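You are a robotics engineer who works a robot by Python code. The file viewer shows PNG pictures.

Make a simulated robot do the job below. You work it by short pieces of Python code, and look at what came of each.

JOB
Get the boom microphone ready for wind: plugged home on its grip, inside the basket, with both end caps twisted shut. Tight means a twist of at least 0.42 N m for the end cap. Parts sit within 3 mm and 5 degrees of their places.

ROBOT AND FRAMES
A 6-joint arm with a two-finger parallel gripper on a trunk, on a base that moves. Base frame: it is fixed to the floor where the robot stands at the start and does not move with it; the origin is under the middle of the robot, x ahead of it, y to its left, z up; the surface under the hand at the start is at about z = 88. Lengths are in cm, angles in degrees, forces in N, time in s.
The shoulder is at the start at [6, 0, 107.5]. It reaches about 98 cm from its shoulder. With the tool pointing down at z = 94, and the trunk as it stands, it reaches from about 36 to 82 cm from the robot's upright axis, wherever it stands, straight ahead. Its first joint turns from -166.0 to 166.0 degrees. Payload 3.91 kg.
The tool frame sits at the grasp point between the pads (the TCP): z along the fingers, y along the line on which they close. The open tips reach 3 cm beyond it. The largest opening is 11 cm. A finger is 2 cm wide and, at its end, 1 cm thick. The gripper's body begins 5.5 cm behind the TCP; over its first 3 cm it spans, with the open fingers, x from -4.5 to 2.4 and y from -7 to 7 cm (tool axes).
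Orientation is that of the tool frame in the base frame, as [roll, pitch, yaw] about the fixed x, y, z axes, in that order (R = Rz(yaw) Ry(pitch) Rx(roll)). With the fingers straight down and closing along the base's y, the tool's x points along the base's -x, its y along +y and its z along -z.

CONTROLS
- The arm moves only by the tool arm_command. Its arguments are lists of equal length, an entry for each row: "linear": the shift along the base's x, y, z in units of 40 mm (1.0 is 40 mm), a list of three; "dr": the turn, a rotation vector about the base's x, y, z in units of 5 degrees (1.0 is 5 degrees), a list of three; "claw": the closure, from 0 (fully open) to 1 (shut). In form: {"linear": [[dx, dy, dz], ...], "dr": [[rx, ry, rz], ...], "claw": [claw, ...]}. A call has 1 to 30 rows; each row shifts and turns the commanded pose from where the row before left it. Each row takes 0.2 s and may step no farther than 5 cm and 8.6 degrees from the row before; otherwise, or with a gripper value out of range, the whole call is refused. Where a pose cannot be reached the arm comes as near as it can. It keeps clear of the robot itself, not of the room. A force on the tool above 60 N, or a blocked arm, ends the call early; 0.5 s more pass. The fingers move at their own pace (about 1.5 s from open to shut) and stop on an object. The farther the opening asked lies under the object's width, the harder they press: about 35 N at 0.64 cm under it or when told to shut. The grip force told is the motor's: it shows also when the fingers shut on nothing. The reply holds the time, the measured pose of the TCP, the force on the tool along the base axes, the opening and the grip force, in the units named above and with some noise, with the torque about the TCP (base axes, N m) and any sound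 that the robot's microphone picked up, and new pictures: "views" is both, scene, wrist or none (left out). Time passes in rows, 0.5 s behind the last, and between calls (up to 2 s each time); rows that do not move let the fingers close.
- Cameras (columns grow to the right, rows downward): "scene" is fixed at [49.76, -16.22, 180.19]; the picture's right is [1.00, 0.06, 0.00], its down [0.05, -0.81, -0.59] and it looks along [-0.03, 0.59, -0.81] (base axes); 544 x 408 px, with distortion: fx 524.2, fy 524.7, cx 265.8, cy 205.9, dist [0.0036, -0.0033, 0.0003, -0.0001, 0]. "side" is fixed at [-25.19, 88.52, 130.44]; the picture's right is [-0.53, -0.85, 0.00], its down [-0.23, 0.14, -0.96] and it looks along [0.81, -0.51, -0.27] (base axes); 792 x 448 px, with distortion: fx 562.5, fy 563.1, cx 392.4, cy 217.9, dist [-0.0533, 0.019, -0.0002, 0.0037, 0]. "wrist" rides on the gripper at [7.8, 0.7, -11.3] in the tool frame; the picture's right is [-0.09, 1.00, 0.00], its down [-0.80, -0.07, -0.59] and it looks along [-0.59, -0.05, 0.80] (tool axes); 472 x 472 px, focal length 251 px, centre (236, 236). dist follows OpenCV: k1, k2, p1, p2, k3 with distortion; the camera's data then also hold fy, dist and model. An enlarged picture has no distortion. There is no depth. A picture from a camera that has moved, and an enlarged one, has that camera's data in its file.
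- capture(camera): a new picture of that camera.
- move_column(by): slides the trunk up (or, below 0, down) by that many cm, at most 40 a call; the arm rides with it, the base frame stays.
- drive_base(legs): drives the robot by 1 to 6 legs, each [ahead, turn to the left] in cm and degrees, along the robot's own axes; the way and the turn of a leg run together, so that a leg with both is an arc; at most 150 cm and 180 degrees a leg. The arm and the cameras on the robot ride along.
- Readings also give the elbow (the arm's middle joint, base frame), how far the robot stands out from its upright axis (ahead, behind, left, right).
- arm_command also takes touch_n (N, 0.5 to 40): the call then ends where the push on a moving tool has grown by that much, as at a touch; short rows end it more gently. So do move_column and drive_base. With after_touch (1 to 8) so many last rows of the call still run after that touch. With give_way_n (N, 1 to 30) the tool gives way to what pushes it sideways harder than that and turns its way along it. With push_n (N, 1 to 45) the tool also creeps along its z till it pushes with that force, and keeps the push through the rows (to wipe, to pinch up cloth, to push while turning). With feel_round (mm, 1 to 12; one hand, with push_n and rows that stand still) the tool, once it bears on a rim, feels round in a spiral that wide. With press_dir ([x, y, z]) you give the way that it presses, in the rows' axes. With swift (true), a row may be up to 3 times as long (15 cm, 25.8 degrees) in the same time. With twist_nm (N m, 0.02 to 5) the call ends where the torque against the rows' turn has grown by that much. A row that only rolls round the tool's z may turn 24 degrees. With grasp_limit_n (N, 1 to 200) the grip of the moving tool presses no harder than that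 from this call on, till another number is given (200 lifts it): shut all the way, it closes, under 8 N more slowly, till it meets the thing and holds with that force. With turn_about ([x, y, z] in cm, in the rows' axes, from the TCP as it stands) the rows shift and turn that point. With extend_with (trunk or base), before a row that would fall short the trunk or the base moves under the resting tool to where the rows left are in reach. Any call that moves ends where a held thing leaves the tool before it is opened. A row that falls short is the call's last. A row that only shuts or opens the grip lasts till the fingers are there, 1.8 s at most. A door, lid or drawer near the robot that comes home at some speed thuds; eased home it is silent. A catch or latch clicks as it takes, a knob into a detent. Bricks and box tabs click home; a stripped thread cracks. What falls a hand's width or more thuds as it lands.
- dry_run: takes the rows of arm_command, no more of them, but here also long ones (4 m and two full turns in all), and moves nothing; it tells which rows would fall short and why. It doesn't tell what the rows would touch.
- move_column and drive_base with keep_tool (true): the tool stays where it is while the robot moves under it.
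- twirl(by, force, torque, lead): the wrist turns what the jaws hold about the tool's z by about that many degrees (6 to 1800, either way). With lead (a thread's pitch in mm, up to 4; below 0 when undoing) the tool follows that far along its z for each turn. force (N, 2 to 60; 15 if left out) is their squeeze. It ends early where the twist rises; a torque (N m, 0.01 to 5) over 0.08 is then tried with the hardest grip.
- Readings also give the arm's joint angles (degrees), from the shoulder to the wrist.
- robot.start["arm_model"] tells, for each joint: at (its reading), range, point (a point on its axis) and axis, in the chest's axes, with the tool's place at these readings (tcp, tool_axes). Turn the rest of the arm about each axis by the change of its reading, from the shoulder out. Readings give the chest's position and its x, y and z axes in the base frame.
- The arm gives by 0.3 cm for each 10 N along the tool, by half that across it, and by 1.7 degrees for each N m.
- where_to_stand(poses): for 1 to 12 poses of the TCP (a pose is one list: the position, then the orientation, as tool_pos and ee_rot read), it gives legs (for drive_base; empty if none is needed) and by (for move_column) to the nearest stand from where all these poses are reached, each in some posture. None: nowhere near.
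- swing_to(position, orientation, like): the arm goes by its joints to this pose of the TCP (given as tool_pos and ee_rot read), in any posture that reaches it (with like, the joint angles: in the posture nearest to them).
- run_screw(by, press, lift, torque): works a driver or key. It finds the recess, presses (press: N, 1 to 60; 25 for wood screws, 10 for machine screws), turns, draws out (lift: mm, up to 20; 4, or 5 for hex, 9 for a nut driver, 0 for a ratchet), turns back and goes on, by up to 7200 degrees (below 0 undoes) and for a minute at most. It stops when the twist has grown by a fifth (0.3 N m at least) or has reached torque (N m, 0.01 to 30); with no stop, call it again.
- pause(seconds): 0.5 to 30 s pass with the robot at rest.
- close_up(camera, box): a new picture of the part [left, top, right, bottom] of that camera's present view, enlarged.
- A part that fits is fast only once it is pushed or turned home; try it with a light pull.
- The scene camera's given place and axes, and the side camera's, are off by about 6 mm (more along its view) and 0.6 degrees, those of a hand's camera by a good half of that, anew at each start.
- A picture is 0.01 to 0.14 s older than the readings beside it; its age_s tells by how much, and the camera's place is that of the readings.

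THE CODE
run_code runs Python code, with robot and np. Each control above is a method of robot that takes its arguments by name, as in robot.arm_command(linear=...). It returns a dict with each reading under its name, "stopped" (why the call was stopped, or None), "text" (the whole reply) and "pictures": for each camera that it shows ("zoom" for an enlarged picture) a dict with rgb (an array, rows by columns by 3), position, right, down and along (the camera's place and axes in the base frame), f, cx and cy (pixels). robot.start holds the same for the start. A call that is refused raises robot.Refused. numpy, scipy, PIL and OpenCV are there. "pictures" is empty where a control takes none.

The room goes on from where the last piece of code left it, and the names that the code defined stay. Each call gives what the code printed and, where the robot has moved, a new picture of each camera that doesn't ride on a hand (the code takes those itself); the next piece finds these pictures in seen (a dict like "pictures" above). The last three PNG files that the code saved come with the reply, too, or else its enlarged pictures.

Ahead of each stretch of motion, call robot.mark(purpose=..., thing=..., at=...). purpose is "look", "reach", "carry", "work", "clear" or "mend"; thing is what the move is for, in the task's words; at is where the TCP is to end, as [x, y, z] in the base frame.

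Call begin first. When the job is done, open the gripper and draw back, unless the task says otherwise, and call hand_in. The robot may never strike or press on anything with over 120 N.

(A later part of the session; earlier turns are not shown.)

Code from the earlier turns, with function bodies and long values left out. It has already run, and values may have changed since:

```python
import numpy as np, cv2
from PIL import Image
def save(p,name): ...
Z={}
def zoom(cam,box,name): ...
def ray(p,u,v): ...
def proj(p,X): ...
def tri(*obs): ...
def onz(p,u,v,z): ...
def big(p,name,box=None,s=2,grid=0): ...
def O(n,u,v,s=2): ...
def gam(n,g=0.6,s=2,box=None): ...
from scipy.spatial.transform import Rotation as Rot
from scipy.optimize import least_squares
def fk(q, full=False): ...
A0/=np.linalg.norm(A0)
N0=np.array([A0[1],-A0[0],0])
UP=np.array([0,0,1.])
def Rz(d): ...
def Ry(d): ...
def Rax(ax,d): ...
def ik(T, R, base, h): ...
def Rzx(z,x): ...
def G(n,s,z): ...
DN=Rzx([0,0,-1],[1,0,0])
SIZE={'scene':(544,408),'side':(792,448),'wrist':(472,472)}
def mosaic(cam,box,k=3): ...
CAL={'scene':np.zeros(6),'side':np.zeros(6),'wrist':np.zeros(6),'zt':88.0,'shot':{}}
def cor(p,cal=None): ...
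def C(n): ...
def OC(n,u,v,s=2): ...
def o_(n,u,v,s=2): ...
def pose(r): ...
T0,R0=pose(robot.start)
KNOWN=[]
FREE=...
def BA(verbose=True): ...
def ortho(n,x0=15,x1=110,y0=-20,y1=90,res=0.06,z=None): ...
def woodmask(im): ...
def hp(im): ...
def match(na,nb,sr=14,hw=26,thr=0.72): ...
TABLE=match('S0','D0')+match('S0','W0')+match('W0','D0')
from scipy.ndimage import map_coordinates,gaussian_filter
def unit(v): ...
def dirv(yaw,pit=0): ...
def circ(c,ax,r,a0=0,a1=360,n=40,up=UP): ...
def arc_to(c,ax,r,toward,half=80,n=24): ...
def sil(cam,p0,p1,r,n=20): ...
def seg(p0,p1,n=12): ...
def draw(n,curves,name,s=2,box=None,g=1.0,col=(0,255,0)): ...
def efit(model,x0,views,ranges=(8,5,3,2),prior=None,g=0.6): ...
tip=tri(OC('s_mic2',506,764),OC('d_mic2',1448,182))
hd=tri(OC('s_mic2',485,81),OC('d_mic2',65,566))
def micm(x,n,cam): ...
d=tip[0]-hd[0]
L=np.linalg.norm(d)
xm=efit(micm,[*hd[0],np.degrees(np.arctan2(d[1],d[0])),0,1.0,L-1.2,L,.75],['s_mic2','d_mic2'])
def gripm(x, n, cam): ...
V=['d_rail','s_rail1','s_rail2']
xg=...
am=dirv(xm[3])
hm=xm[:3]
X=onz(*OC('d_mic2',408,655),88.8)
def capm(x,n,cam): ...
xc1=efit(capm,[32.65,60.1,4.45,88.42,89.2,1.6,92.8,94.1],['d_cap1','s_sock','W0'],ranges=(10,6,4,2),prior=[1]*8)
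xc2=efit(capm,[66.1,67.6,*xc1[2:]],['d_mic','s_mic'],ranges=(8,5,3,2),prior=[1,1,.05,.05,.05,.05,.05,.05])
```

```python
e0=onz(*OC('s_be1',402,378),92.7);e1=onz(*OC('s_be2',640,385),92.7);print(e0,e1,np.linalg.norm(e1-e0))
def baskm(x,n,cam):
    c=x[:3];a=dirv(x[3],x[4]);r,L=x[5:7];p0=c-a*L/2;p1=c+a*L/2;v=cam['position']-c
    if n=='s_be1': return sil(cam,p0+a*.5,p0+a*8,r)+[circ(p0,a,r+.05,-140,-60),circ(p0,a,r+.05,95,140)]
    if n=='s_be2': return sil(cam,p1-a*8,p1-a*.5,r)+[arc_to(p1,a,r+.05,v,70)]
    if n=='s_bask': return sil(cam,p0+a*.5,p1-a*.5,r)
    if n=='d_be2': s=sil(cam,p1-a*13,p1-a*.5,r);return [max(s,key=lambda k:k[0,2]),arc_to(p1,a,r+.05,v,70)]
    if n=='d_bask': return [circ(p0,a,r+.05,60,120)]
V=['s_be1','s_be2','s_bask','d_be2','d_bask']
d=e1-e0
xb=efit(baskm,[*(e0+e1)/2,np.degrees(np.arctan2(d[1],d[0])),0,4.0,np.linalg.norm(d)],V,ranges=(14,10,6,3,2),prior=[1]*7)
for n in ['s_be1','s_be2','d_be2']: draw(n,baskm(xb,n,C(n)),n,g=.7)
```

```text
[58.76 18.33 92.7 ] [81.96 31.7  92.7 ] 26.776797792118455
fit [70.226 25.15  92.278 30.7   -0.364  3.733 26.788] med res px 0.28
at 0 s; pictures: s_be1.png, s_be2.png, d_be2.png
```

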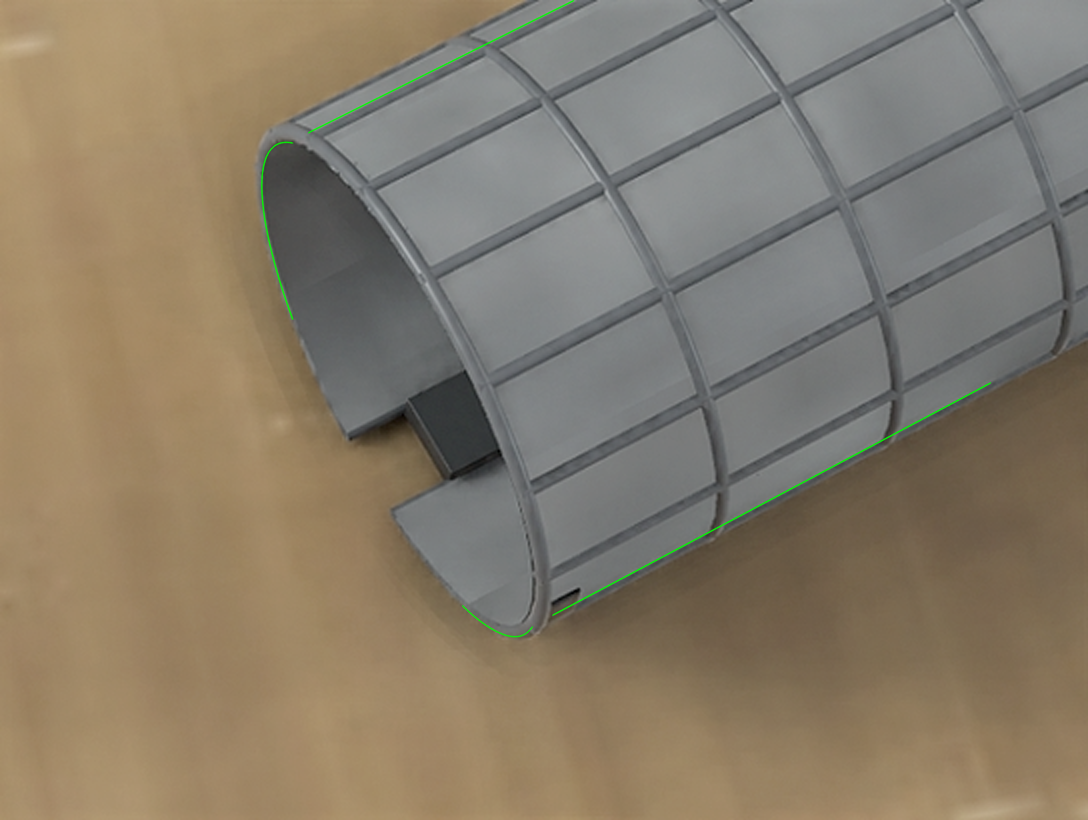

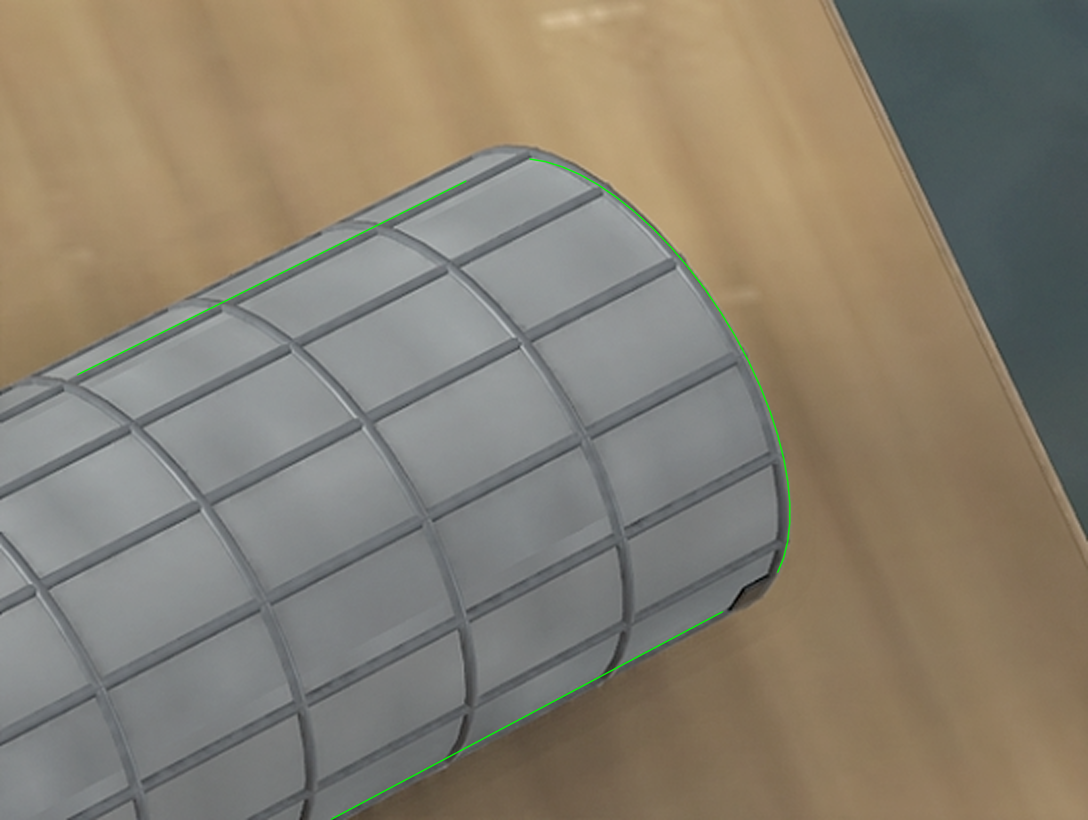

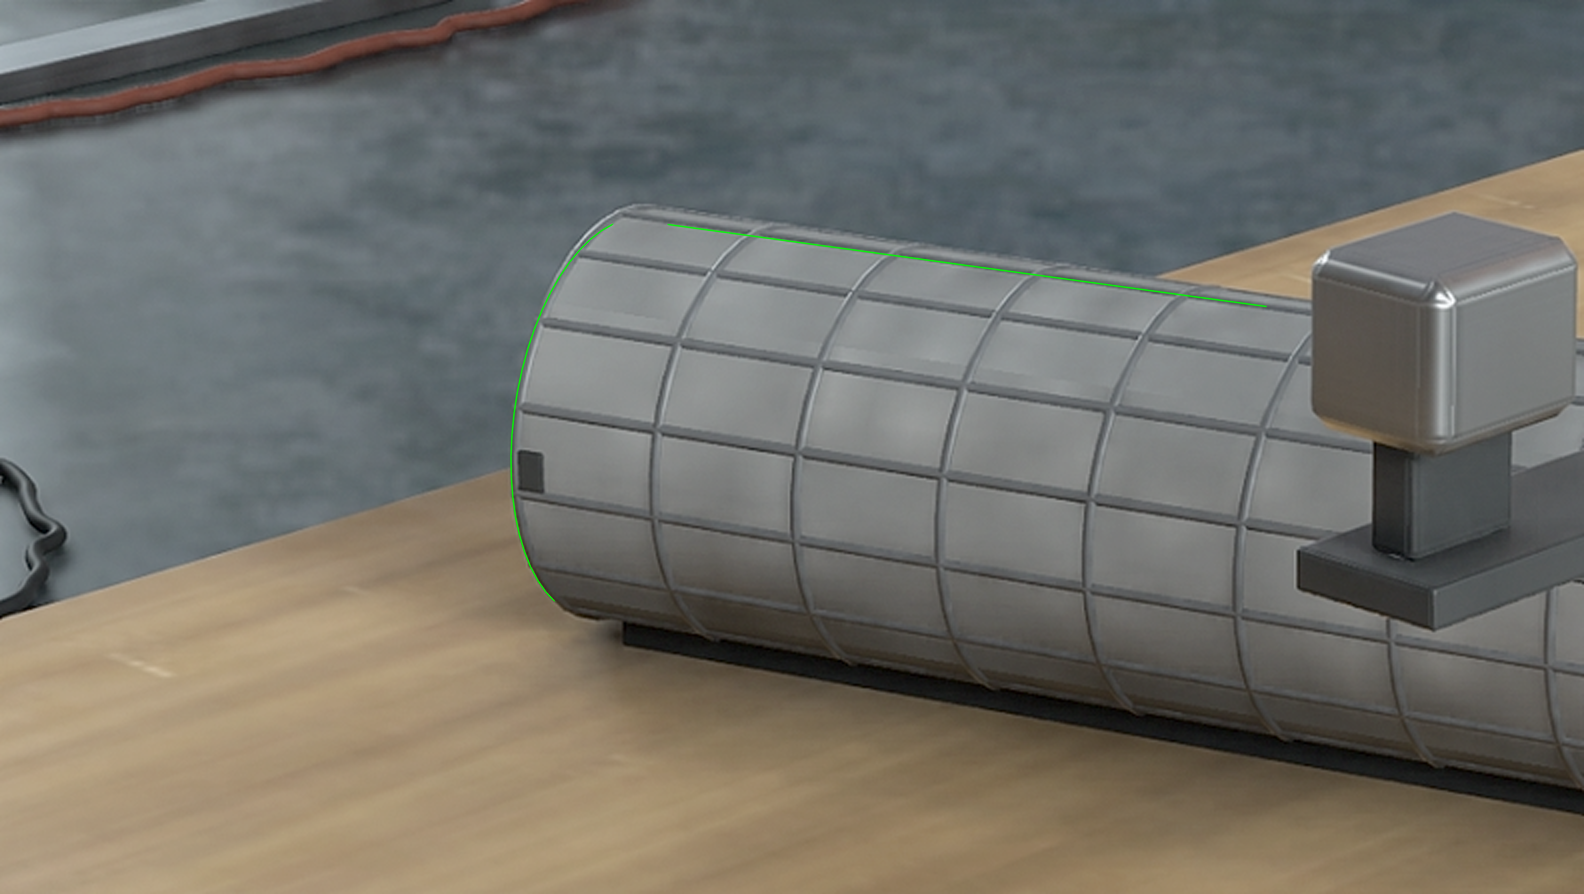

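```python
GP=[('s_be1',0,0,[(318,137),(367,190),(430,280),(489,388),(530,492),(546,578)]),('s_be1',1,0,[(483,52),(541,97),(606,187),(664,292),(708,398),(723,487)]),('s_be1',2,2,[(781,94),(843,200),(884,307),(897,393)]),
('s_be2',9,0,[(533,153),(605,189),(678,260),(741,357),(778,455),(783,541)]),('s_be2',8,0,[(376,230),(450,267),(521,340),(585,439),(622,537),(627,625)]),('s_be2',7,0,[(222,307),(293,346),(364,419),(428,519),(463,618),(469,706)]),
('d_be2',9,0,[(625,213),(579,254),(540,321),(520,407),(517,495),(533,568)]),('d_be2',8,0,[(757,231),(713,272),(677,342),(658,428),(655,517),(668,590)]),('d_be2',6,0,[(1038,272),(1000,314),(964,386),(944,475),(939,567),(950,640)])]
def bres(x,off):
    c=x[:3];a=dirv(x[3]);r,L,t0,dt=x[4:8];e2=np.cross(a,UP);o=[]
    for n,h,k0,ps in GP:
        for i,uv in enumerate(ps):
            k=k0+i if n[0]=='s' else off-i
            t=np.radians(t0+dt*k);X=c+a*L*(h/9-.5)+r*(np.cos(t)*UP+np.sin(t)*e2)
            o.append(proj(C(n),X)[0]-((np.array(uv)+.5)/2-.5))
    return np.concatenate(o)
best=None
for off in(0,1,2):
    s=least_squares(bres,[70.3,25.1,92.5,30.5,3.9,26.8,-25,22],args=(off,),loss='soft_l1');print(off,s.x.round(3),np.sqrt(np.mean(s.fun**2)))
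    if best is None or s.cost<best.cost: best=s
xb=best.x;cb=xb[:3];ab=dirv(xb[3]);nb=np.cross(ab,UP)
def BF(X): d=np.array(X)-cb;return np.round([d@ab,d@nb,d[2]],2)
def onplane(ob,p0,nrm):
    o,d=ray(*ob);return o+d*((p0-o)@nrm)/(d@nrm)
pe=cb-ab*xb[5]/2
for uv in[(348,438),(392,511)]: print('slot edge',BF(onplane(OC('s_be1',*uv),pe,ab)))
for z in(88.9,89.1,89.4,89.7):print(z,[BF(onz(*OC('s_be1',*uv),z)) for uv in[(408,398),(453,474)]])
print('runner',BF(onz(*OC('d_be2',624,645),88.42)),BF(onz(*OC('d_be2',1400,782),88.42)))
zoom('side',[440,240,506,278],'d_be3');Z['d_be3']['cam']='side';gam('d_be3',.5)
```

```text
0 [ 69.376  24.876  92.557  30.735   5.34   25.842 -25.176  16.236] 4.3924691131419955
1 [ 69.753  25.05   92.451  30.708   4.587  26.155 -34.418  19.55 ] 2.8612167967352757
2 [ 70.159  25.182  92.331  30.662   3.896  26.473 -48.516  24.255] 0.883000505598039
slot edge [-13.24  -0.74  -4.08]
slot edge [-13.24   0.53  -4.04]
88.9 [array([-12.3 ,  -0.69,  -3.43]), array([-12.31,   0.62,  -3.43])]
89.1 [array([-12.36,  -0.63,  -3.23]), array([-12.36,   0.67,  -3.23])]
89.4 [array([-12.44,  -0.54,  -2.93]), array([-12.45,   0.75,  -2.93])]
89.7 [array([-12.53,  -0.46,  -2.63]), array([-12.54,   0.83,  -2.63])]
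runner [12.27 -1.79 -3.91] [-3.67 -1.78 -3.91]
d_be3 (447, 792, 3) {'position': array([-25.19,  88.52, 130.44]), 'right': array([-0.5343, -0.8453,  0.    ]), 'down': array([-0.2295,  0.145 , -0.9624]), 'along': array([ 0.8136, -0.5142, -0.2715]), 'f': 6607.1, 'cx': -550.7, 'cy': -258.9, 'age_s': 0.048}
at 0 s; pictures: d_be3.png
```

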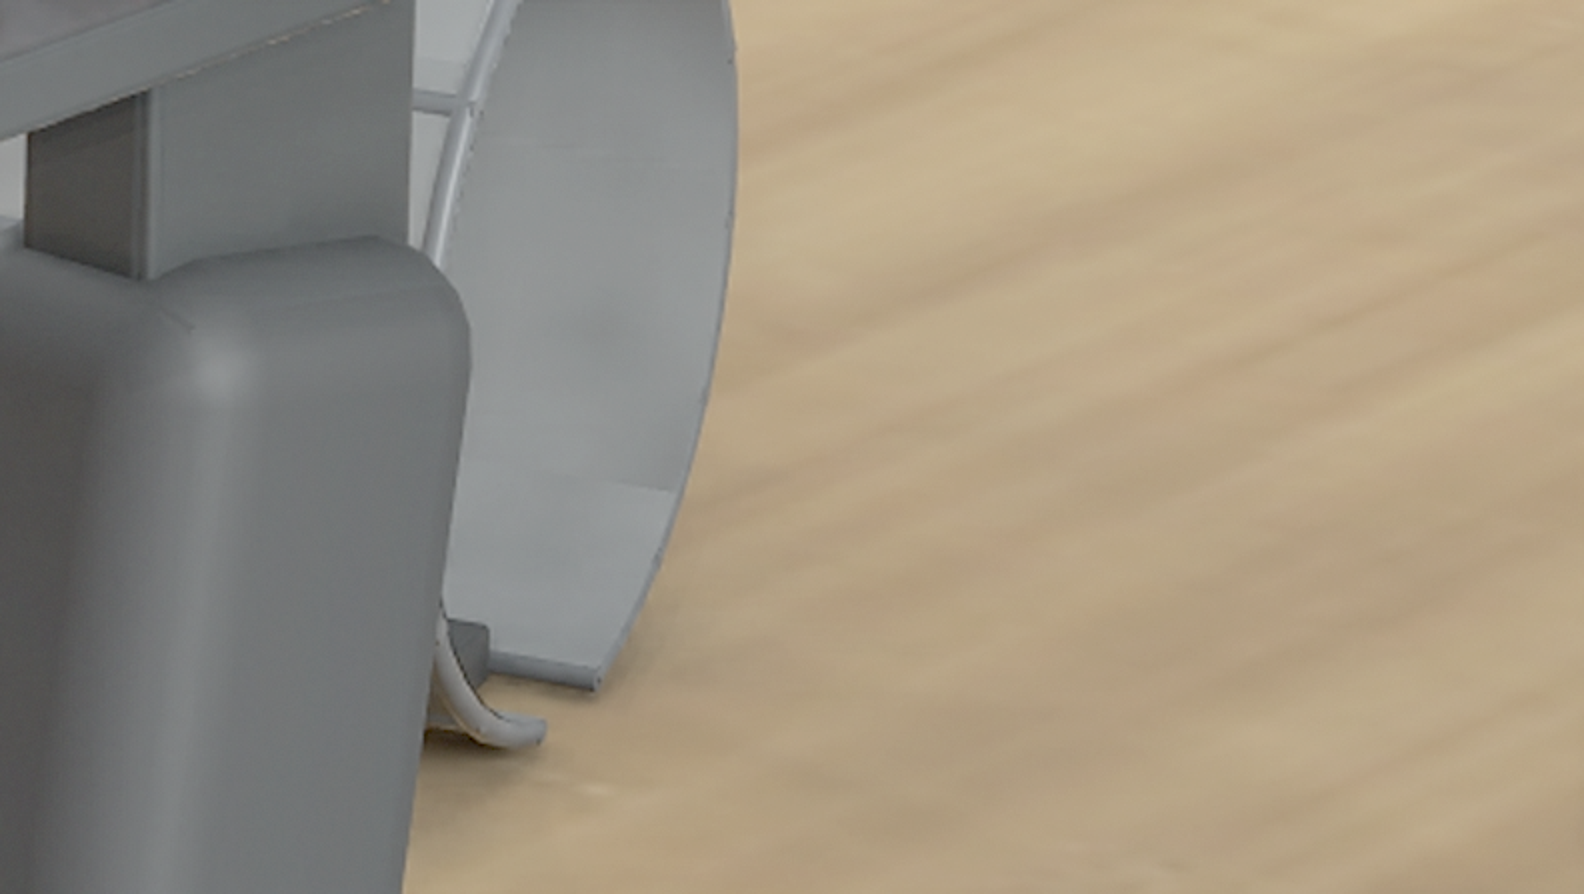

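```python
def ns(X): return np.round([X@N0,X@A0,X[2]],2)
for uv in[(447,212),(478,620),(507,1040)]: print('edge',ns(onz(*OC('S0',*uv,1),88.0)))
for uv in[(913,78),(940,68),(918,115)]: print('leg',ns(onz(*OC('W0',*uv,1),0)))
for uv in[(283,322),(305,322),(322,345)]: print('leg2',ns(onz(*OC('W0',*uv,1),0)))
for uv in[(400,238),(0,217)]: print('platform',onz(*OC('s_rob',*uv),91))
print(tri(OC('s_rob',556,468),(C('w_rob'),256,144)))
print('screw',tri(OC('d_rob',1042,633),OC('w_rob',564,120)))
print('front', onplane(OC('s_rob',556,468),np.array([0,0,89.05]),UP),onplane(OC('s_rob',587,510),np.array([0,0,85.7]),UP))
def P6(T,R): return [*map(float,T),*map(float,Rot.from_matrix(R).as_euler('xyz',degrees=True))]
bA=(*G(7,29,0)[:2],103.8)
print(bA)
Tm=hm+am*2.6+UP*1.5;Rm=Rzx(-UP,am)
for k,(T,R) in dict(mic=(Tm,Rm),mic0=(G(50,-6,107.3),Rzx(-UP,A0)),bask=(cb+UP*1.5,Rzx(-UP,ab)),bask2=(cb+UP*1.5,Rzx(-UP,-ab)),b0=(G(50,-7,107.3),Rzx(-UP,A0)),b02=(G(50,-7,107.3),Rzx(-UP,-A0)),c2=(np.array([66,67.5,96]),DN),rear=(G(50,44,105.8),Rzx(-A0,UP))).items():
    for h in(107.5,117.5): r=ik(T,R,bA,h);print(k,h,r[0].round(0),r[2].round(1))
```

```text
edge [34.45 65.85 88.  ]
edge [34.41 27.7  88.  ]
edge [34.22  0.25 88.  ]
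leg [36.25 60.45  0.  ]
leg [36.37 64.46 -0.  ]
leg [41.12 60.39  0.  ]
leg2 [ 34.78 -51.45   0.  ]
leg2 [ 36.07 -47.75   0.  ]
leg2 [ 40.45 -47.37   0.  ]
platform [11.84 22.11 91.  ]
platform [ 0.4  22.03 91.  ]
(array([16.76, 17.44, 86.78]), [0.37, 0.37])
screw (array([11.96, 22.26, 89.08]), [0.02, 0.02])
front [17.24154352 16.48325113 89.05      ] [17.22685053 16.50424081 85.7       ]
(np.float64(-0.16296407038328375), np.float64(29.832422675870028), 103.8)
mic 107.5 [ 70.  48.   0.  78.   0.  54. -59.] 64.6
mic 117.5 [ 70.  57.   0.  78.   0.  45. -59.] 64.6
mic0 107.5 [134.  32.   0.  83.   0.  66.  46.] 62.8
mic0 117.5 [134.  38.   0.  89.   0.  53.  46.] 60.3
bask 107.5 [112.  60.   0.  51.   0.  69. 141.] 72.8
bask 117.5 [112.  68.   0.  52.   0.  61. 141.] 72.6
bask2 107.5 [112.  60.   0.  51.   0.  69. -39.] 72.8
bask2 117.5 [112.  68.   0.  52.   0.  61. -39.] 72.6
b0 107.5 [134.  33.   0.  81.   0.  66.  46.] 63.4
b0 117.5 [134.  39.   0.  87.   0.  54.  46.] 61.0
b02 107.5 [ 134.   33.    0.   81.    0.   66. -134.] 63.4
b02 117.5 [ 134.   39.    0.   87.    0.   54. -134.] 61.0
c2 107.5 [  79.   65.    0.   38.    0.   77. -155.] 75.3
c2 117.5 [  79.   71.    0.   41.    0.   68. -155.] 74.7
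rear 107.5 [ 55.  41.   0. 107. -60. 108. -27.] 52.2
rear 117.5 [ 55.  53.   0. 104. -58. 103. -19.] 53.4
at 0 s; pictures: none, as the robot has not moved
```

```python
robot.mark(purpose='reach',thing='microphone',at=[float(v) for v in Tm.round(1)])
r=robot.drive_base(legs=[[0,75.7],[30.2,28.1]],keep_tool=True)
print(r['text']);last=r
```

```text
t: 14.6
tool_pos: [23.77, 36.14, 126.96]
ee_rot: [180.0, -0.1, 179.8]
wrist_force: [0.6, 0.9, -0.5]
moment: [0.01, 0.04, -0.02]
finger_gap: 10.99
gripper_force: 0.1
joint angles: [53.3, -21.9, 0.0, 115.4, 0.0, 86.5, 35.6]
elbow: [-6.34, 14.6, 146.05]
trunk travel left (down, up): [-50.0, 11.0]
robot x, y, heading: [2.38, 15.2, 88.6]
stands out: [28.4, 26.0, 27.2, 26.3]
chest position: [2.75, 15.31, 107.43]
chest axes: [[0.0232, 0.9997, -0.0001], [-0.9997, 0.0232, 0.0002], [0.0002, 0.0001, 1.0]]
cut short: leg 2
at 15 s; pictures: scene, side
```

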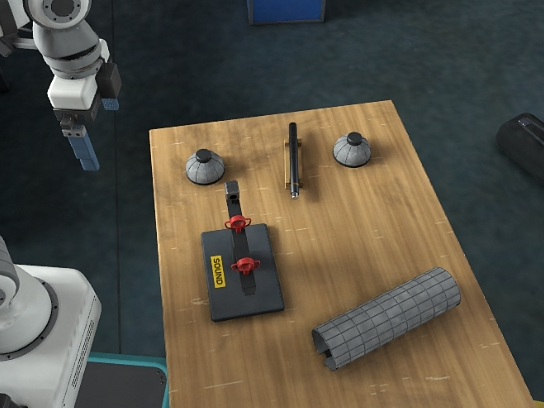

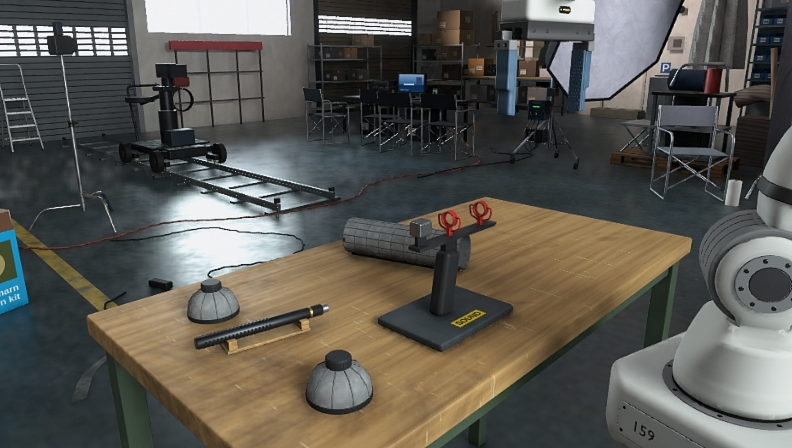

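```python
from scipy.interpolate import CubicSpline,PchipInterpolator
from scipy.spatial.transform import Slerp
def plan(way,gap,vmax=4.0,wmax=7.5,start=None,gap0=None,hold=0,nmin=3,ease=True):
    """way: list of (T,R); smooth path from the present pose, eased at both ends"""
    T,R=start or pose(last);Ts=[T]+[np.array(w[0],float) for w in way];Rs=[R]+[w[1] for w in way]
    rv=[Rot.from_matrix(Rs[i+1]@Rs[i].T) for i in range(len(way))]
    ds=[max(np.linalg.norm(Ts[i+1]-Ts[i])/vmax,np.degrees(rv[i].magnitude())/wmax,1e-3) for i in range(len(way))]
    k=np.r_[0,np.cumsum(ds)];sp=PchipInterpolator(k,np.array(Ts)) if len(way)>1 else (lambda t:Ts[0]+np.outer(t/k[-1],Ts[1]-Ts[0]))
    sl=Slerp(k,Rot.from_matrix(np.array(Rs)))
    tt=np.linspace(0,k[-1],400);Pp=sp(tt);Rr=sl(tt)
    c=np.r_[0,np.cumsum(np.maximum(np.linalg.norm(np.diff(Pp,axis=0),axis=1)/vmax,np.degrees((Rr[1:]*Rr[:-1].inv()).magnitude())/wmax)+1e-9)]
    n=max(nmin,int(np.ceil(c[-1]+(2.0 if ease else 0))));w=np.ones(n)
    if ease:
        i=np.arange(n);w=np.minimum(1,np.minimum(i+1,n-i)/3.)
    u=np.r_[0,np.cumsum(w)]/w.sum();t=np.interp(u*c[-1],c,tt);Pp=sp(t);Rr=sl(np.clip(t,0,k[-1]))
    lin=np.diff(Pp,axis=0)/4;dr=np.degrees((Rr[1:]*Rr[:-1].inv()).as_rotvec())/5
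    g=np.full(n,gap) if gap0 is None else np.linspace(gap0,gap,n+1)[1:]
    cl=np.clip(1-g/11,0,1)
    rows=dict(linear=lin.round(5).tolist()+[[0,0,0]]*hold,dr=dr.round(5).tolist()+[[0,0,0]]*hold,claw=cl.round(4).tolist()+[float(cl[-1].round(4))]*hold)
    return rows
LOG=[]
def go(rows,show=True,**kw):
    global last
    r=robot.arm_command(**rows,**kw);last=r;LOG.append(r)
    if show: print(r['text'])
    return r
def dry(rows): r=robot.dry_run(**rows);print(len(rows['claw']),r['text']);return r
def mark(p,th,at): robot.mark(purpose=p,thing=th,at=[float(round(v,1)) for v in at])
Tm=hm+am*2.6+UP*1.5;Rm=Rzx(-UP,am)
rows=plan([(Tm+UP*9,Rm)],5.0,gap0=11);dry(rows)
def basenow(r=None):
    r=r or last;c=r['chest position'];ax=np.array(r['chest axes'])[0];return (c[0],c[1],np.degrees(np.arctan2(ax[1],ax[0]))),c[2]
b,h=basenow();print(b,h)
for k,(T,R) in dict(mic=(Tm,Rm),mic0=(G(50,-6,107.3),Rzx(-UP,A0)),bask=(cb+UP*1.5,Rzx(-UP,ab)),c1=(np.array([32.7,60.1,96]),DN),front=(G(50,-2,105.8),Rzx(A0,UP))).items():
    for hh in(h,h+11): r=ik(T,R,b,hh);print(k,hh,r[0].round(0),r[2].round(1))
for roll in range(0,360,45):
    print(roll,robot.where_to_stand(poses=[P6(G(50,-2,105.8),Rax(A0,roll)@Rzx(A0,UP))])['text'].replace('\n',' | '))
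```

```text
15 every row is in reach
(2.75, 15.31, np.float64(88.6705776420065)) 107.43
mic 107.43 [ 43.  57.   0.  61.   0.  63. -48.] 70.3
mic 118.43 [ 43.  66.   0.  61.   0.  54. -48.] 70.3
mic0 107.43 [106.  18.   0. 104.   0.  58.  58.] 53.5
mic0 118.43 [106.  27.   0. 110.   0.  43.  58.] 50.3
bask 107.43 [ 85.  51.   0.  69.   0.  60. 153.] 67.7
bask 118.43 [ 85.  60.   0.  70.   0.  50. 153.] 67.5
c1 107.43 [  36.   27.    0.  111.    0.   42. -128.] 49.8
c1 118.43 [  36.   39.    0.  113.    0.   28. -128.] 49.0
front 107.43 [120.  49.   0.  90.  53. 118.  32.] 59.8
front 118.43 [120.  60.   0.  87.  50. 113.  24.] 61.1
solution.py:74: UserWarning: Gimbal lock detected. Setting third angle to zero since it is not possible to uniquely determine all angles.
0 legs: [] | by: 10.0
45 legs: [] | by: 10.0
90 legs: [] | by: 10.0
135 legs: [] | by: 10.0
180 legs: [] | by: 10.0
225 legs: [] | by: 10.0
270 legs: [] | by: 10.0
315 legs: [] | by: 10.0
at 15 s; pictures: scene, side
```

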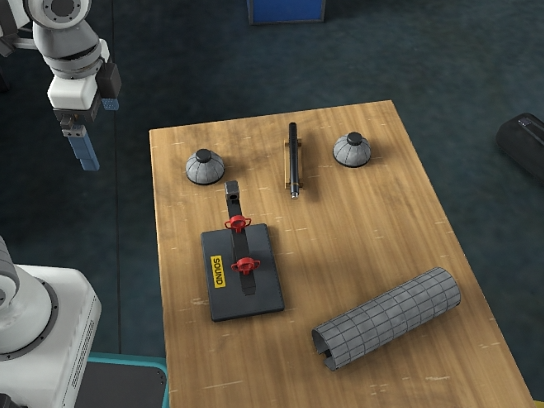

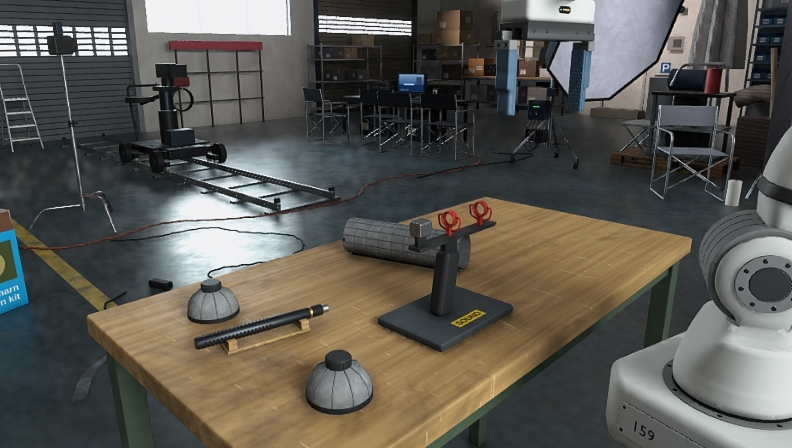

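```python
import warnings;warnings.filterwarnings('ignore')
mark('reach','microphone',Tm)
r=go(plan([(Tm+UP*8,Rm)],5.0,gap0=11))
def wshot(name,box=[0,0,472,290],k=2):
    Z[name]=mosaic('wrist',box,k);Z[name]['shot']=name;Z[name]['tool']=pose(last);return Z[name]
def zz(cam,box,name,shot=None):
    p=robot.close_up(camera=cam,box=[int(v) for v in box])['pictures']['zoom'];p['cam']=cam;Z[name]=p
    if cam=='wrist': p['shot']=shot or name
    return p
def zat(cam,X,name,k=6,shot=None):
    base={'scene':'scene0','side':'side0'}.get(cam)
    if base: c=C(base)
    else:
        p=robot.capture(camera='wrist')['pictures']['wrist'];p['cam']='wrist';c=cor(p)
    u,v=proj(c,X)[0];W,H=SIZE[cam];w,h=W/k,H/k;x=np.clip(u-w/2,0,W-w);y=np.clip(v-h/2,0,H-h)
    return zz(cam,[x,y,x+w,y+h],name,shot)
wshot('W1');draw('W1',micm(xm,'',C('W1')),'W1',s=1.5)
zat('side',Tm+UP*4,'d1',4);zat('scene',Tm+UP*4,'s1',4)
def fing(T,R,g): return [np.array([T+R@np.array([x,sy*g/2,z]) for x,z in[(-1,-2),(-1,3),(1,3),(1,-2)]]) for sy in(-1,1)]
for n in('d1','s1'): draw(n,fing(*pose(last),last['finger_gap']),n,s=2)
```

```text
t: 18.2
tool_pos: [52.16, 71.15, 100.33]
ee_rot: [-179.9, -0.1, -87.1]
wrist_force: [0.0, -0.4, -0.6]
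moment: [-0.01, 0.0, 0.0]
finger_gap: 4.99
gripper_force: 0.0
joint angles: [43.2, 52.1, 0.0, 56.4, -0.2, 71.5, -47.4]
elbow: [26.42, 45.36, 129.28]
joints allow a turn about the tool's z of: [220.0, -120.0]
trunk travel left (down, up): [-50.0, 11.0]
robot x, y, heading: [2.38, 15.2, 88.6]
stands out: [62.7, 26.0, 27.2, 53.8]
chest position: [2.73, 15.33, 107.44]
chest axes: [[0.023, 0.9997, -0.0003], [-0.9997, 0.023, 0.0], [0.0, 0.0003, 1.0]]
at 18 s; pictures: scene, side, W1.png, d1.png, s1.png
```

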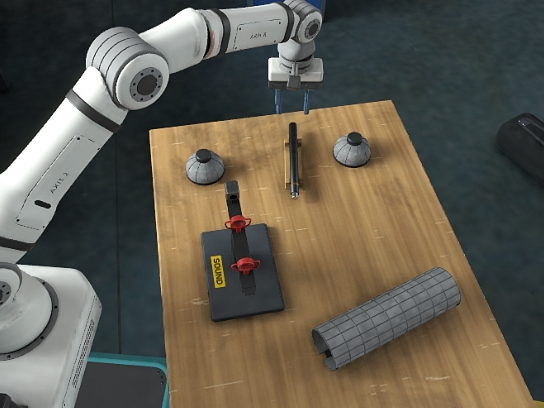

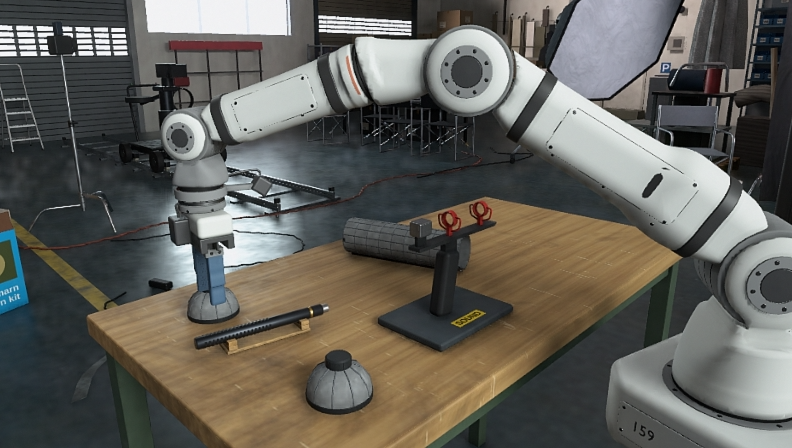

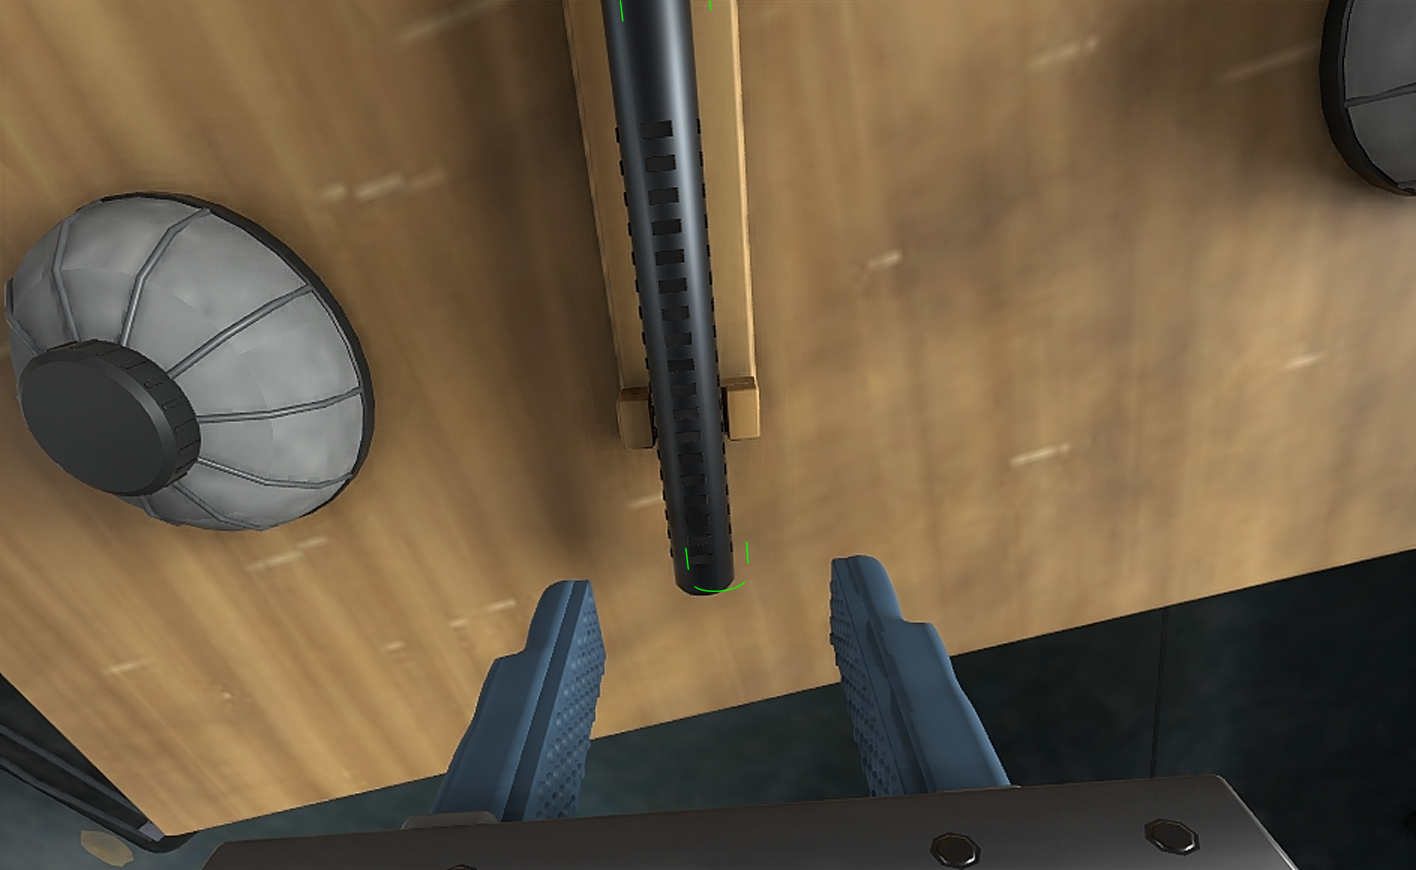

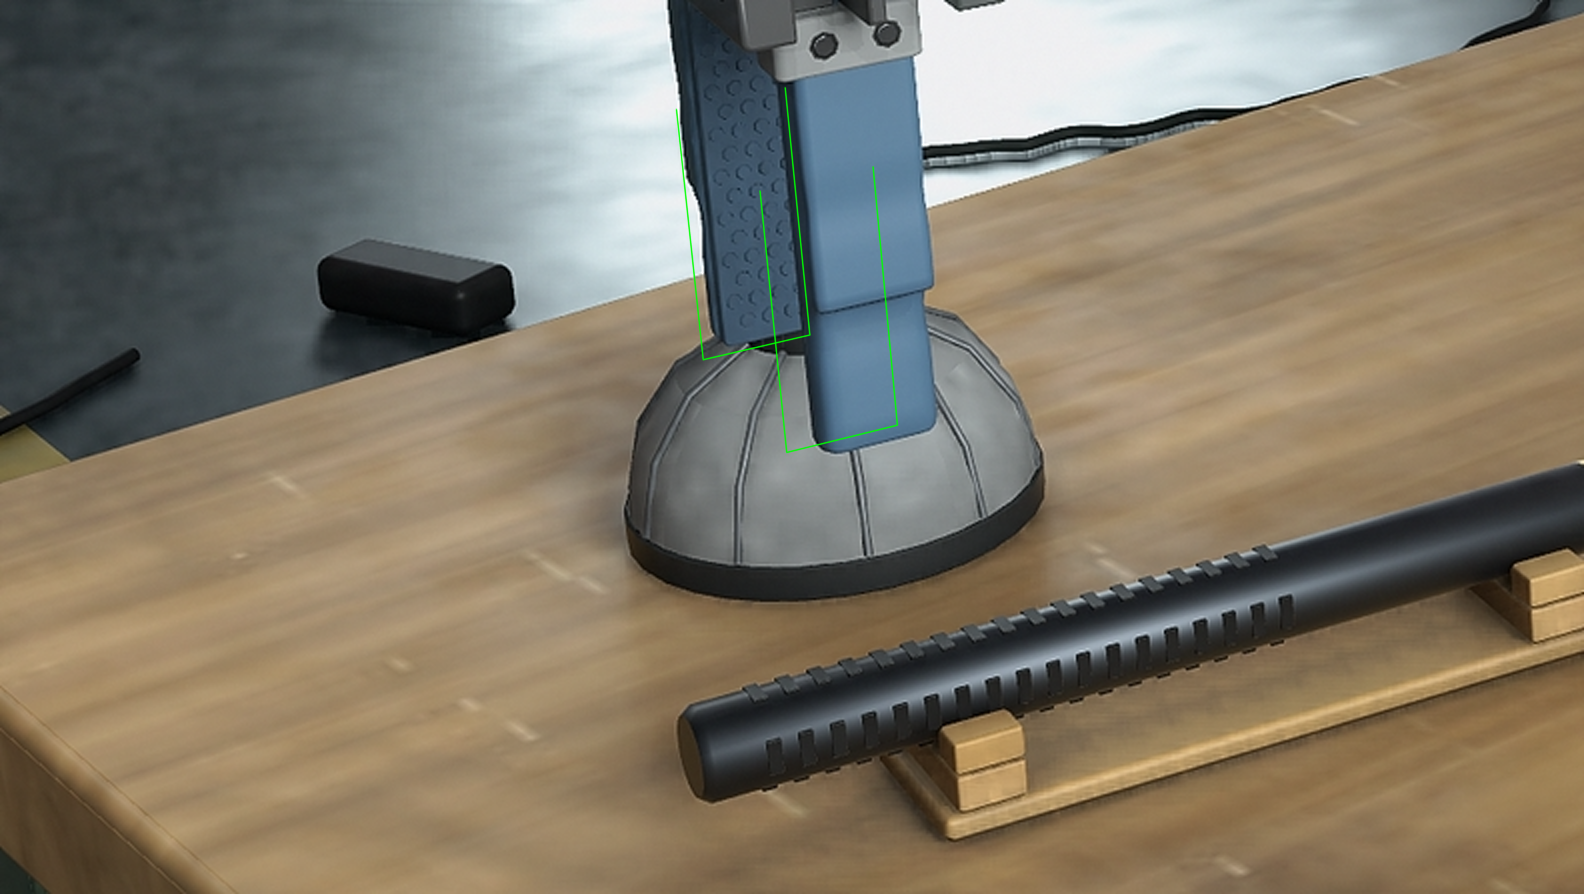

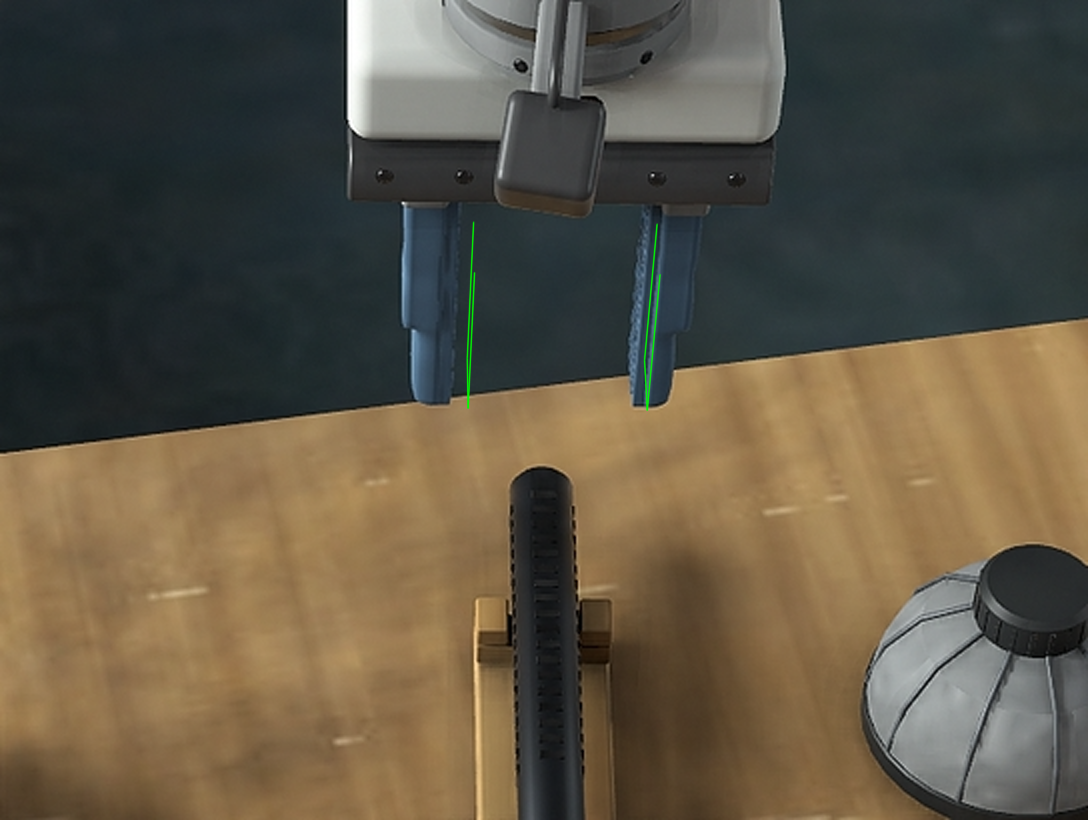

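```python
STAND={'start':0,'W1':1};REFSTAND=1
SP=[.03,.03,.03,.06,.06,.06]
def BA(verbose=True,sp=None):
    sp=np.array(sp or SP)
    shots=sorted({Z[o[0]]['shot'] for obs in list(FREE.values())+TABLE+[k[1] for k in KNOWN] for o in obs if Z[o[0]]['cam']=='wrist'}|{k[2] for k in KNOWN})
    groups=[('f',o) for o in FREE.values()]+[('t',o) for o in TABLE]
    allobs=[(gi,o) for gi,(k,obs) in enumerate(groups) for o in obs]+[(len(groups)+ki,o) for ki,k in enumerate(KNOWN) for o in k[1]]
    gi=np.array([a for a,_ in allobs]);names=sorted({o[0] for _,o in allobs});vi=np.array([names.index(o[0]) for _,o in allobs])
    dc=np.array([[(o[1]-Z[o[0]]['cx'])/Z[o[0]]['f'],(o[2]-Z[o[0]]['cy'])/Z[o[0]]['f'],1] for _,o in allobs]);dc/=np.linalg.norm(dc,axis=1)[:,None]
    ist=np.array([k=='t' for k,_ in groups]);ng=len(groups);istab=np.r_[ist,np.zeros(len(KNOWN),bool)][gi]
    sig=np.where(gi>=ng,0.04,np.where(istab,0.015,0.035))
    stands=sorted({STAND[s] for s in shots}-{REFSTAND});ns_=len(shots)
    cp={s:np.array([p for p in Z.values() if p.get('shot')==s][0]['position']) for s in shots}
    def unpack(x):
        cal={'scene':x[0:6],'side':x[6:12],'wrist':x[12:18],'zt':x[18],'raw':{s:x[19+6*i:25+6*i] for i,s in enumerate(shots)},'stand':{t:x[19+6*ns_+3*i:22+6*ns_+3*i] for i,t in enumerate(stands)},'shot':{}}
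        for s in shots:
            c=cal['raw'][s].copy()
            if STAND[s]!=REFSTAND:
                o=cal['stand'][STAND[s]];c[:3]+=np.r_[o[:2],0]+np.radians(o[2])*np.cross(UP,cp[s]-[43,30,0]);c[5]+=o[2]
            cal['shot'][s]=c
        return cal
    def res(x,out=False):
        cal=unpack(x);cs=[cor(Z[n],cal) for n in names]
        o=np.array([c['position'] for c in cs])[vi];Rm=np.array([np.stack([c['right'],c['down'],c['along']],1) for c in cs])[vi]
        d=np.einsum('nij,nj->ni',Rm,dc);M=np.eye(3)-d[:,:,None]*d[:,None,:]
        A=np.zeros((ng+len(KNOWN),3,3));b=np.zeros((ng+len(KNOWN),3));np.add.at(A,gi,M);np.add.at(b,gi,np.einsum('nij,nj->ni',M,o))
        A[:ng][ist,2,2]+=1e4;b[:ng][ist,2]+=1e4*cal['zt']
        X=np.zeros((ng+len(KNOWN),3));X[:ng]=np.linalg.solve(A[:ng],b[:ng,:,None])[...,0]
        for i,k in enumerate(KNOWN): c=cal['shot'][k[2]];X[ng+i]=k[0]+c[:3]+np.cross(np.radians(c[3:]),k[0]-cp[k[2]])
        e=np.einsum('nij,nj->ni',M,X[gi]-o)
        if out: return X,e
        r=e/sig[:,None];nr=np.linalg.norm(r,axis=1,keepdims=True);r=r/(1+(nr/2.5)**2)**0.35
        pr=[x[0:6]/[.4,.4,.7,.4,.4,.4],x[6:12]/[.4,.4,.7,.4,.4,.4],x[12:18]/[.25,.25,.3,.25,.25,.25],[(x[18]-88)/.5]]+[cal['raw'][s]/sp for s in shots]+[cal['stand'][t]/[.7,.7,.6] for t in stands]
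        return np.concatenate([r.ravel()]+pr)
    x0=np.concatenate([CAL['scene'],CAL['side'],CAL['wrist'],[CAL['zt']]]+[CAL.get('raw',{}).get(s,np.zeros(6)) for s in shots]+[CAL.get('stand',{}).get(t,np.zeros(3)) for t in stands])
    s=least_squares(res,x0,x_scale=0.1);CAL.update(unpack(s.x));X,e=res(s.x,True);en=np.linalg.norm(e,axis=1)
    if verbose:
        for k in('scene','side','wrist','zt'): print(k,np.round(CAL[k],3))
        for k,v in CAL['raw'].items(): print('shot',k,v.round(3))
        print('stand',{k:v.round(3) for k,v in CAL['stand'].items()},'cost',s.cost)
        for i,k in enumerate(FREE):
            if verbose>1 or i in(2,8): print(k,X[i].round(2),'nsz',np.round([X[i]@N0,X[i]@A0,X[i][2]],2),en[gi==i].round(2))
        print('known',en[gi>=ng].round(2))
        print('table',[(n,int((istab&(vi==j)).sum()),float(np.median(en[istab&(vi==j)]).round(3))) for j,n in enumerate(names) if (istab&(vi==j)).any()])
    return {k:X[i] for i,k in enumerate(FREE)}
T,R=Z['W1']['tool']
for t,obs in [((1,-2.5,3),[o_('W1',590,580,1.5),o_('s1',633,406)]),((-1,-2.5,3),[o_('W1',606,657,1.5),o_('d1',724,345)]),((1,2.5,3),[o_('W1',833,560,1.5),o_('s1',450,404)]),((-1,2.5,3),[o_('W1',830,637,1.5)])]:
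    KNOWN.append((T+R@np.array(t),obs,'W1'))
TABLE+=match('S0','W1')+match('W1','D0')
P=BA()
```

```text
S0 W1 23
W1 D0 21
scene [ 0.655 -0.219  0.145 -0.033  0.457 -0.267]
side [-0.212  0.087  0.001 -0.132 -0.037  0.066]
wrist [-0.061 -0.024 -0.347 -0.137  0.011  0.177]
zt 88.009
shot W1 [-0.004 -0.002  0.024  0.006 -0.019 -0.012]
shot start [ 0.    -0.    -0.024  0.022 -0.004 -0.001]
stand {0: array([ 0.13 , -0.05 , -0.119])} cost 105.73787371003043
rail_back-x [ 40.19  42.66 102.74] nsz [ 49.25  31.77 102.74] [0.02 0.02 0.03]
post2 [ 45.08  26.08 102.82] nsz [ 50.02  14.5  102.82] [0.02 0.02]
known [0.08 0.07 0.08 0.08 0.05 0.08 0.08 0.07 0.04 0.03 0.09 0.01 0.05 0.16
 0.05 0.12]
table [('D0', 125, 0.004), ('S0', 116, 0.004), ('W0', 135, 0.003), ('W1', 44, 0.005)]
at 18 s; pictures: none, as the robot has not moved
```

```python
K0=list(KNOWN)
def adj(dy,dx,dz):
    out=[]
    for X,obs,s in K0:
        T,R=(T0,R0) if s=='start' else Z[s]['tool'];t=R.T@(X-T);t=t+np.array([np.sign(t[0])*dx,np.sign(t[1])*dy,dz]);out.append((T+R@t,obs,s))
    return out
KNOWN=adj(.09,-.02,-.02);P=BA()
def micw(x,n,cam):
    if n[0]!='W': return micm(x,n,cam)
    h=x[:3];a=dirv(x[3],x[4]);return sil(cam,h+a*.4,h+a*1.1,x[5],5)+sil(cam,h+a*12.5,h+a*14,x[5],8)
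x0=xm.copy();x0[:3]+=[.4,-.1,-.38];x0[:3]=tri(OC('s_mic2',485,81),OC('d_mic2',65,566))[0]
xm=efit(micw,x0,['s_mic2','d_mic2','W1'],ranges=(6,4,3,2))
x0=xg.copy();x0[0]+=.33;x0[[2,9]]-=.27;x0[[3,4,5,12,13]]+=[-.22,-.15,-.1,-.06,-.24];x0[1]=104.1
xg=efit(gripm,x0,['d_rail','s_rail1','s_rail2'],ranges=(6,4,3,2),prior=[1]*15)
draw('W1',micw(xm,'W1',C('W1')),'W1',s=1.5);draw('d_rail',gripm(xg,'d_rail',C('d_rail')),'a',s=1.5);draw('s_rail1',gripm(xg,'s_rail1',C('s_rail1')),'b',s=1.5);
```

```text
scene [ 0.5   -0.192 -0.189 -0.043  0.509 -0.193]
side [-0.243  0.044 -0.235 -0.13   0.05   0.092]
wrist [-0.052  0.002 -0.448 -0.135 -0.045  0.262]
zt 88.014
shot W1 [-0.003 -0.002 -0.002 -0.009 -0.018 -0.001]
shot start [ 0.    -0.     0.001  0.018 -0.018 -0.001]
stand {0: array([ 0.01 , -0.112, -0.109])} cost 96.53654245879682
rail_back-x [ 40.11  42.59 102.78] nsz [ 49.16  31.72 102.78] [0.02 0.02 0.04]
post2 [ 44.99  25.96 102.86] nsz [ 49.9   14.4  102.86] [0.02 0.02]
known [0.03 0.03 0.04 0.02 0.02 0.04 0.06 0.03 0.06 0.07 0.01 0.07 0.07 0.08
 0.04 0.04]
table [('D0', 125, 0.004), ('S0', 116, 0.004), ('W0', 135, 0.004), ('W1', 44, 0.005)]
fit [ 5.2449e+01  7.4049e+01  9.0325e+01 -8.7142e+01 -7.7000e-02  9.2700e-01
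  2.0986e+01  2.2145e+01  6.8600e-01] med res px 0.26
fit [ 50.311 103.676 105.385  14.755  23.253  28.892   1.513   0.725   0.502
 102.752   1.181   0.553  31.682  12.047   0.726] med res px 0.25
at 18 s; pictures: W1.png, a.png, b.png
```

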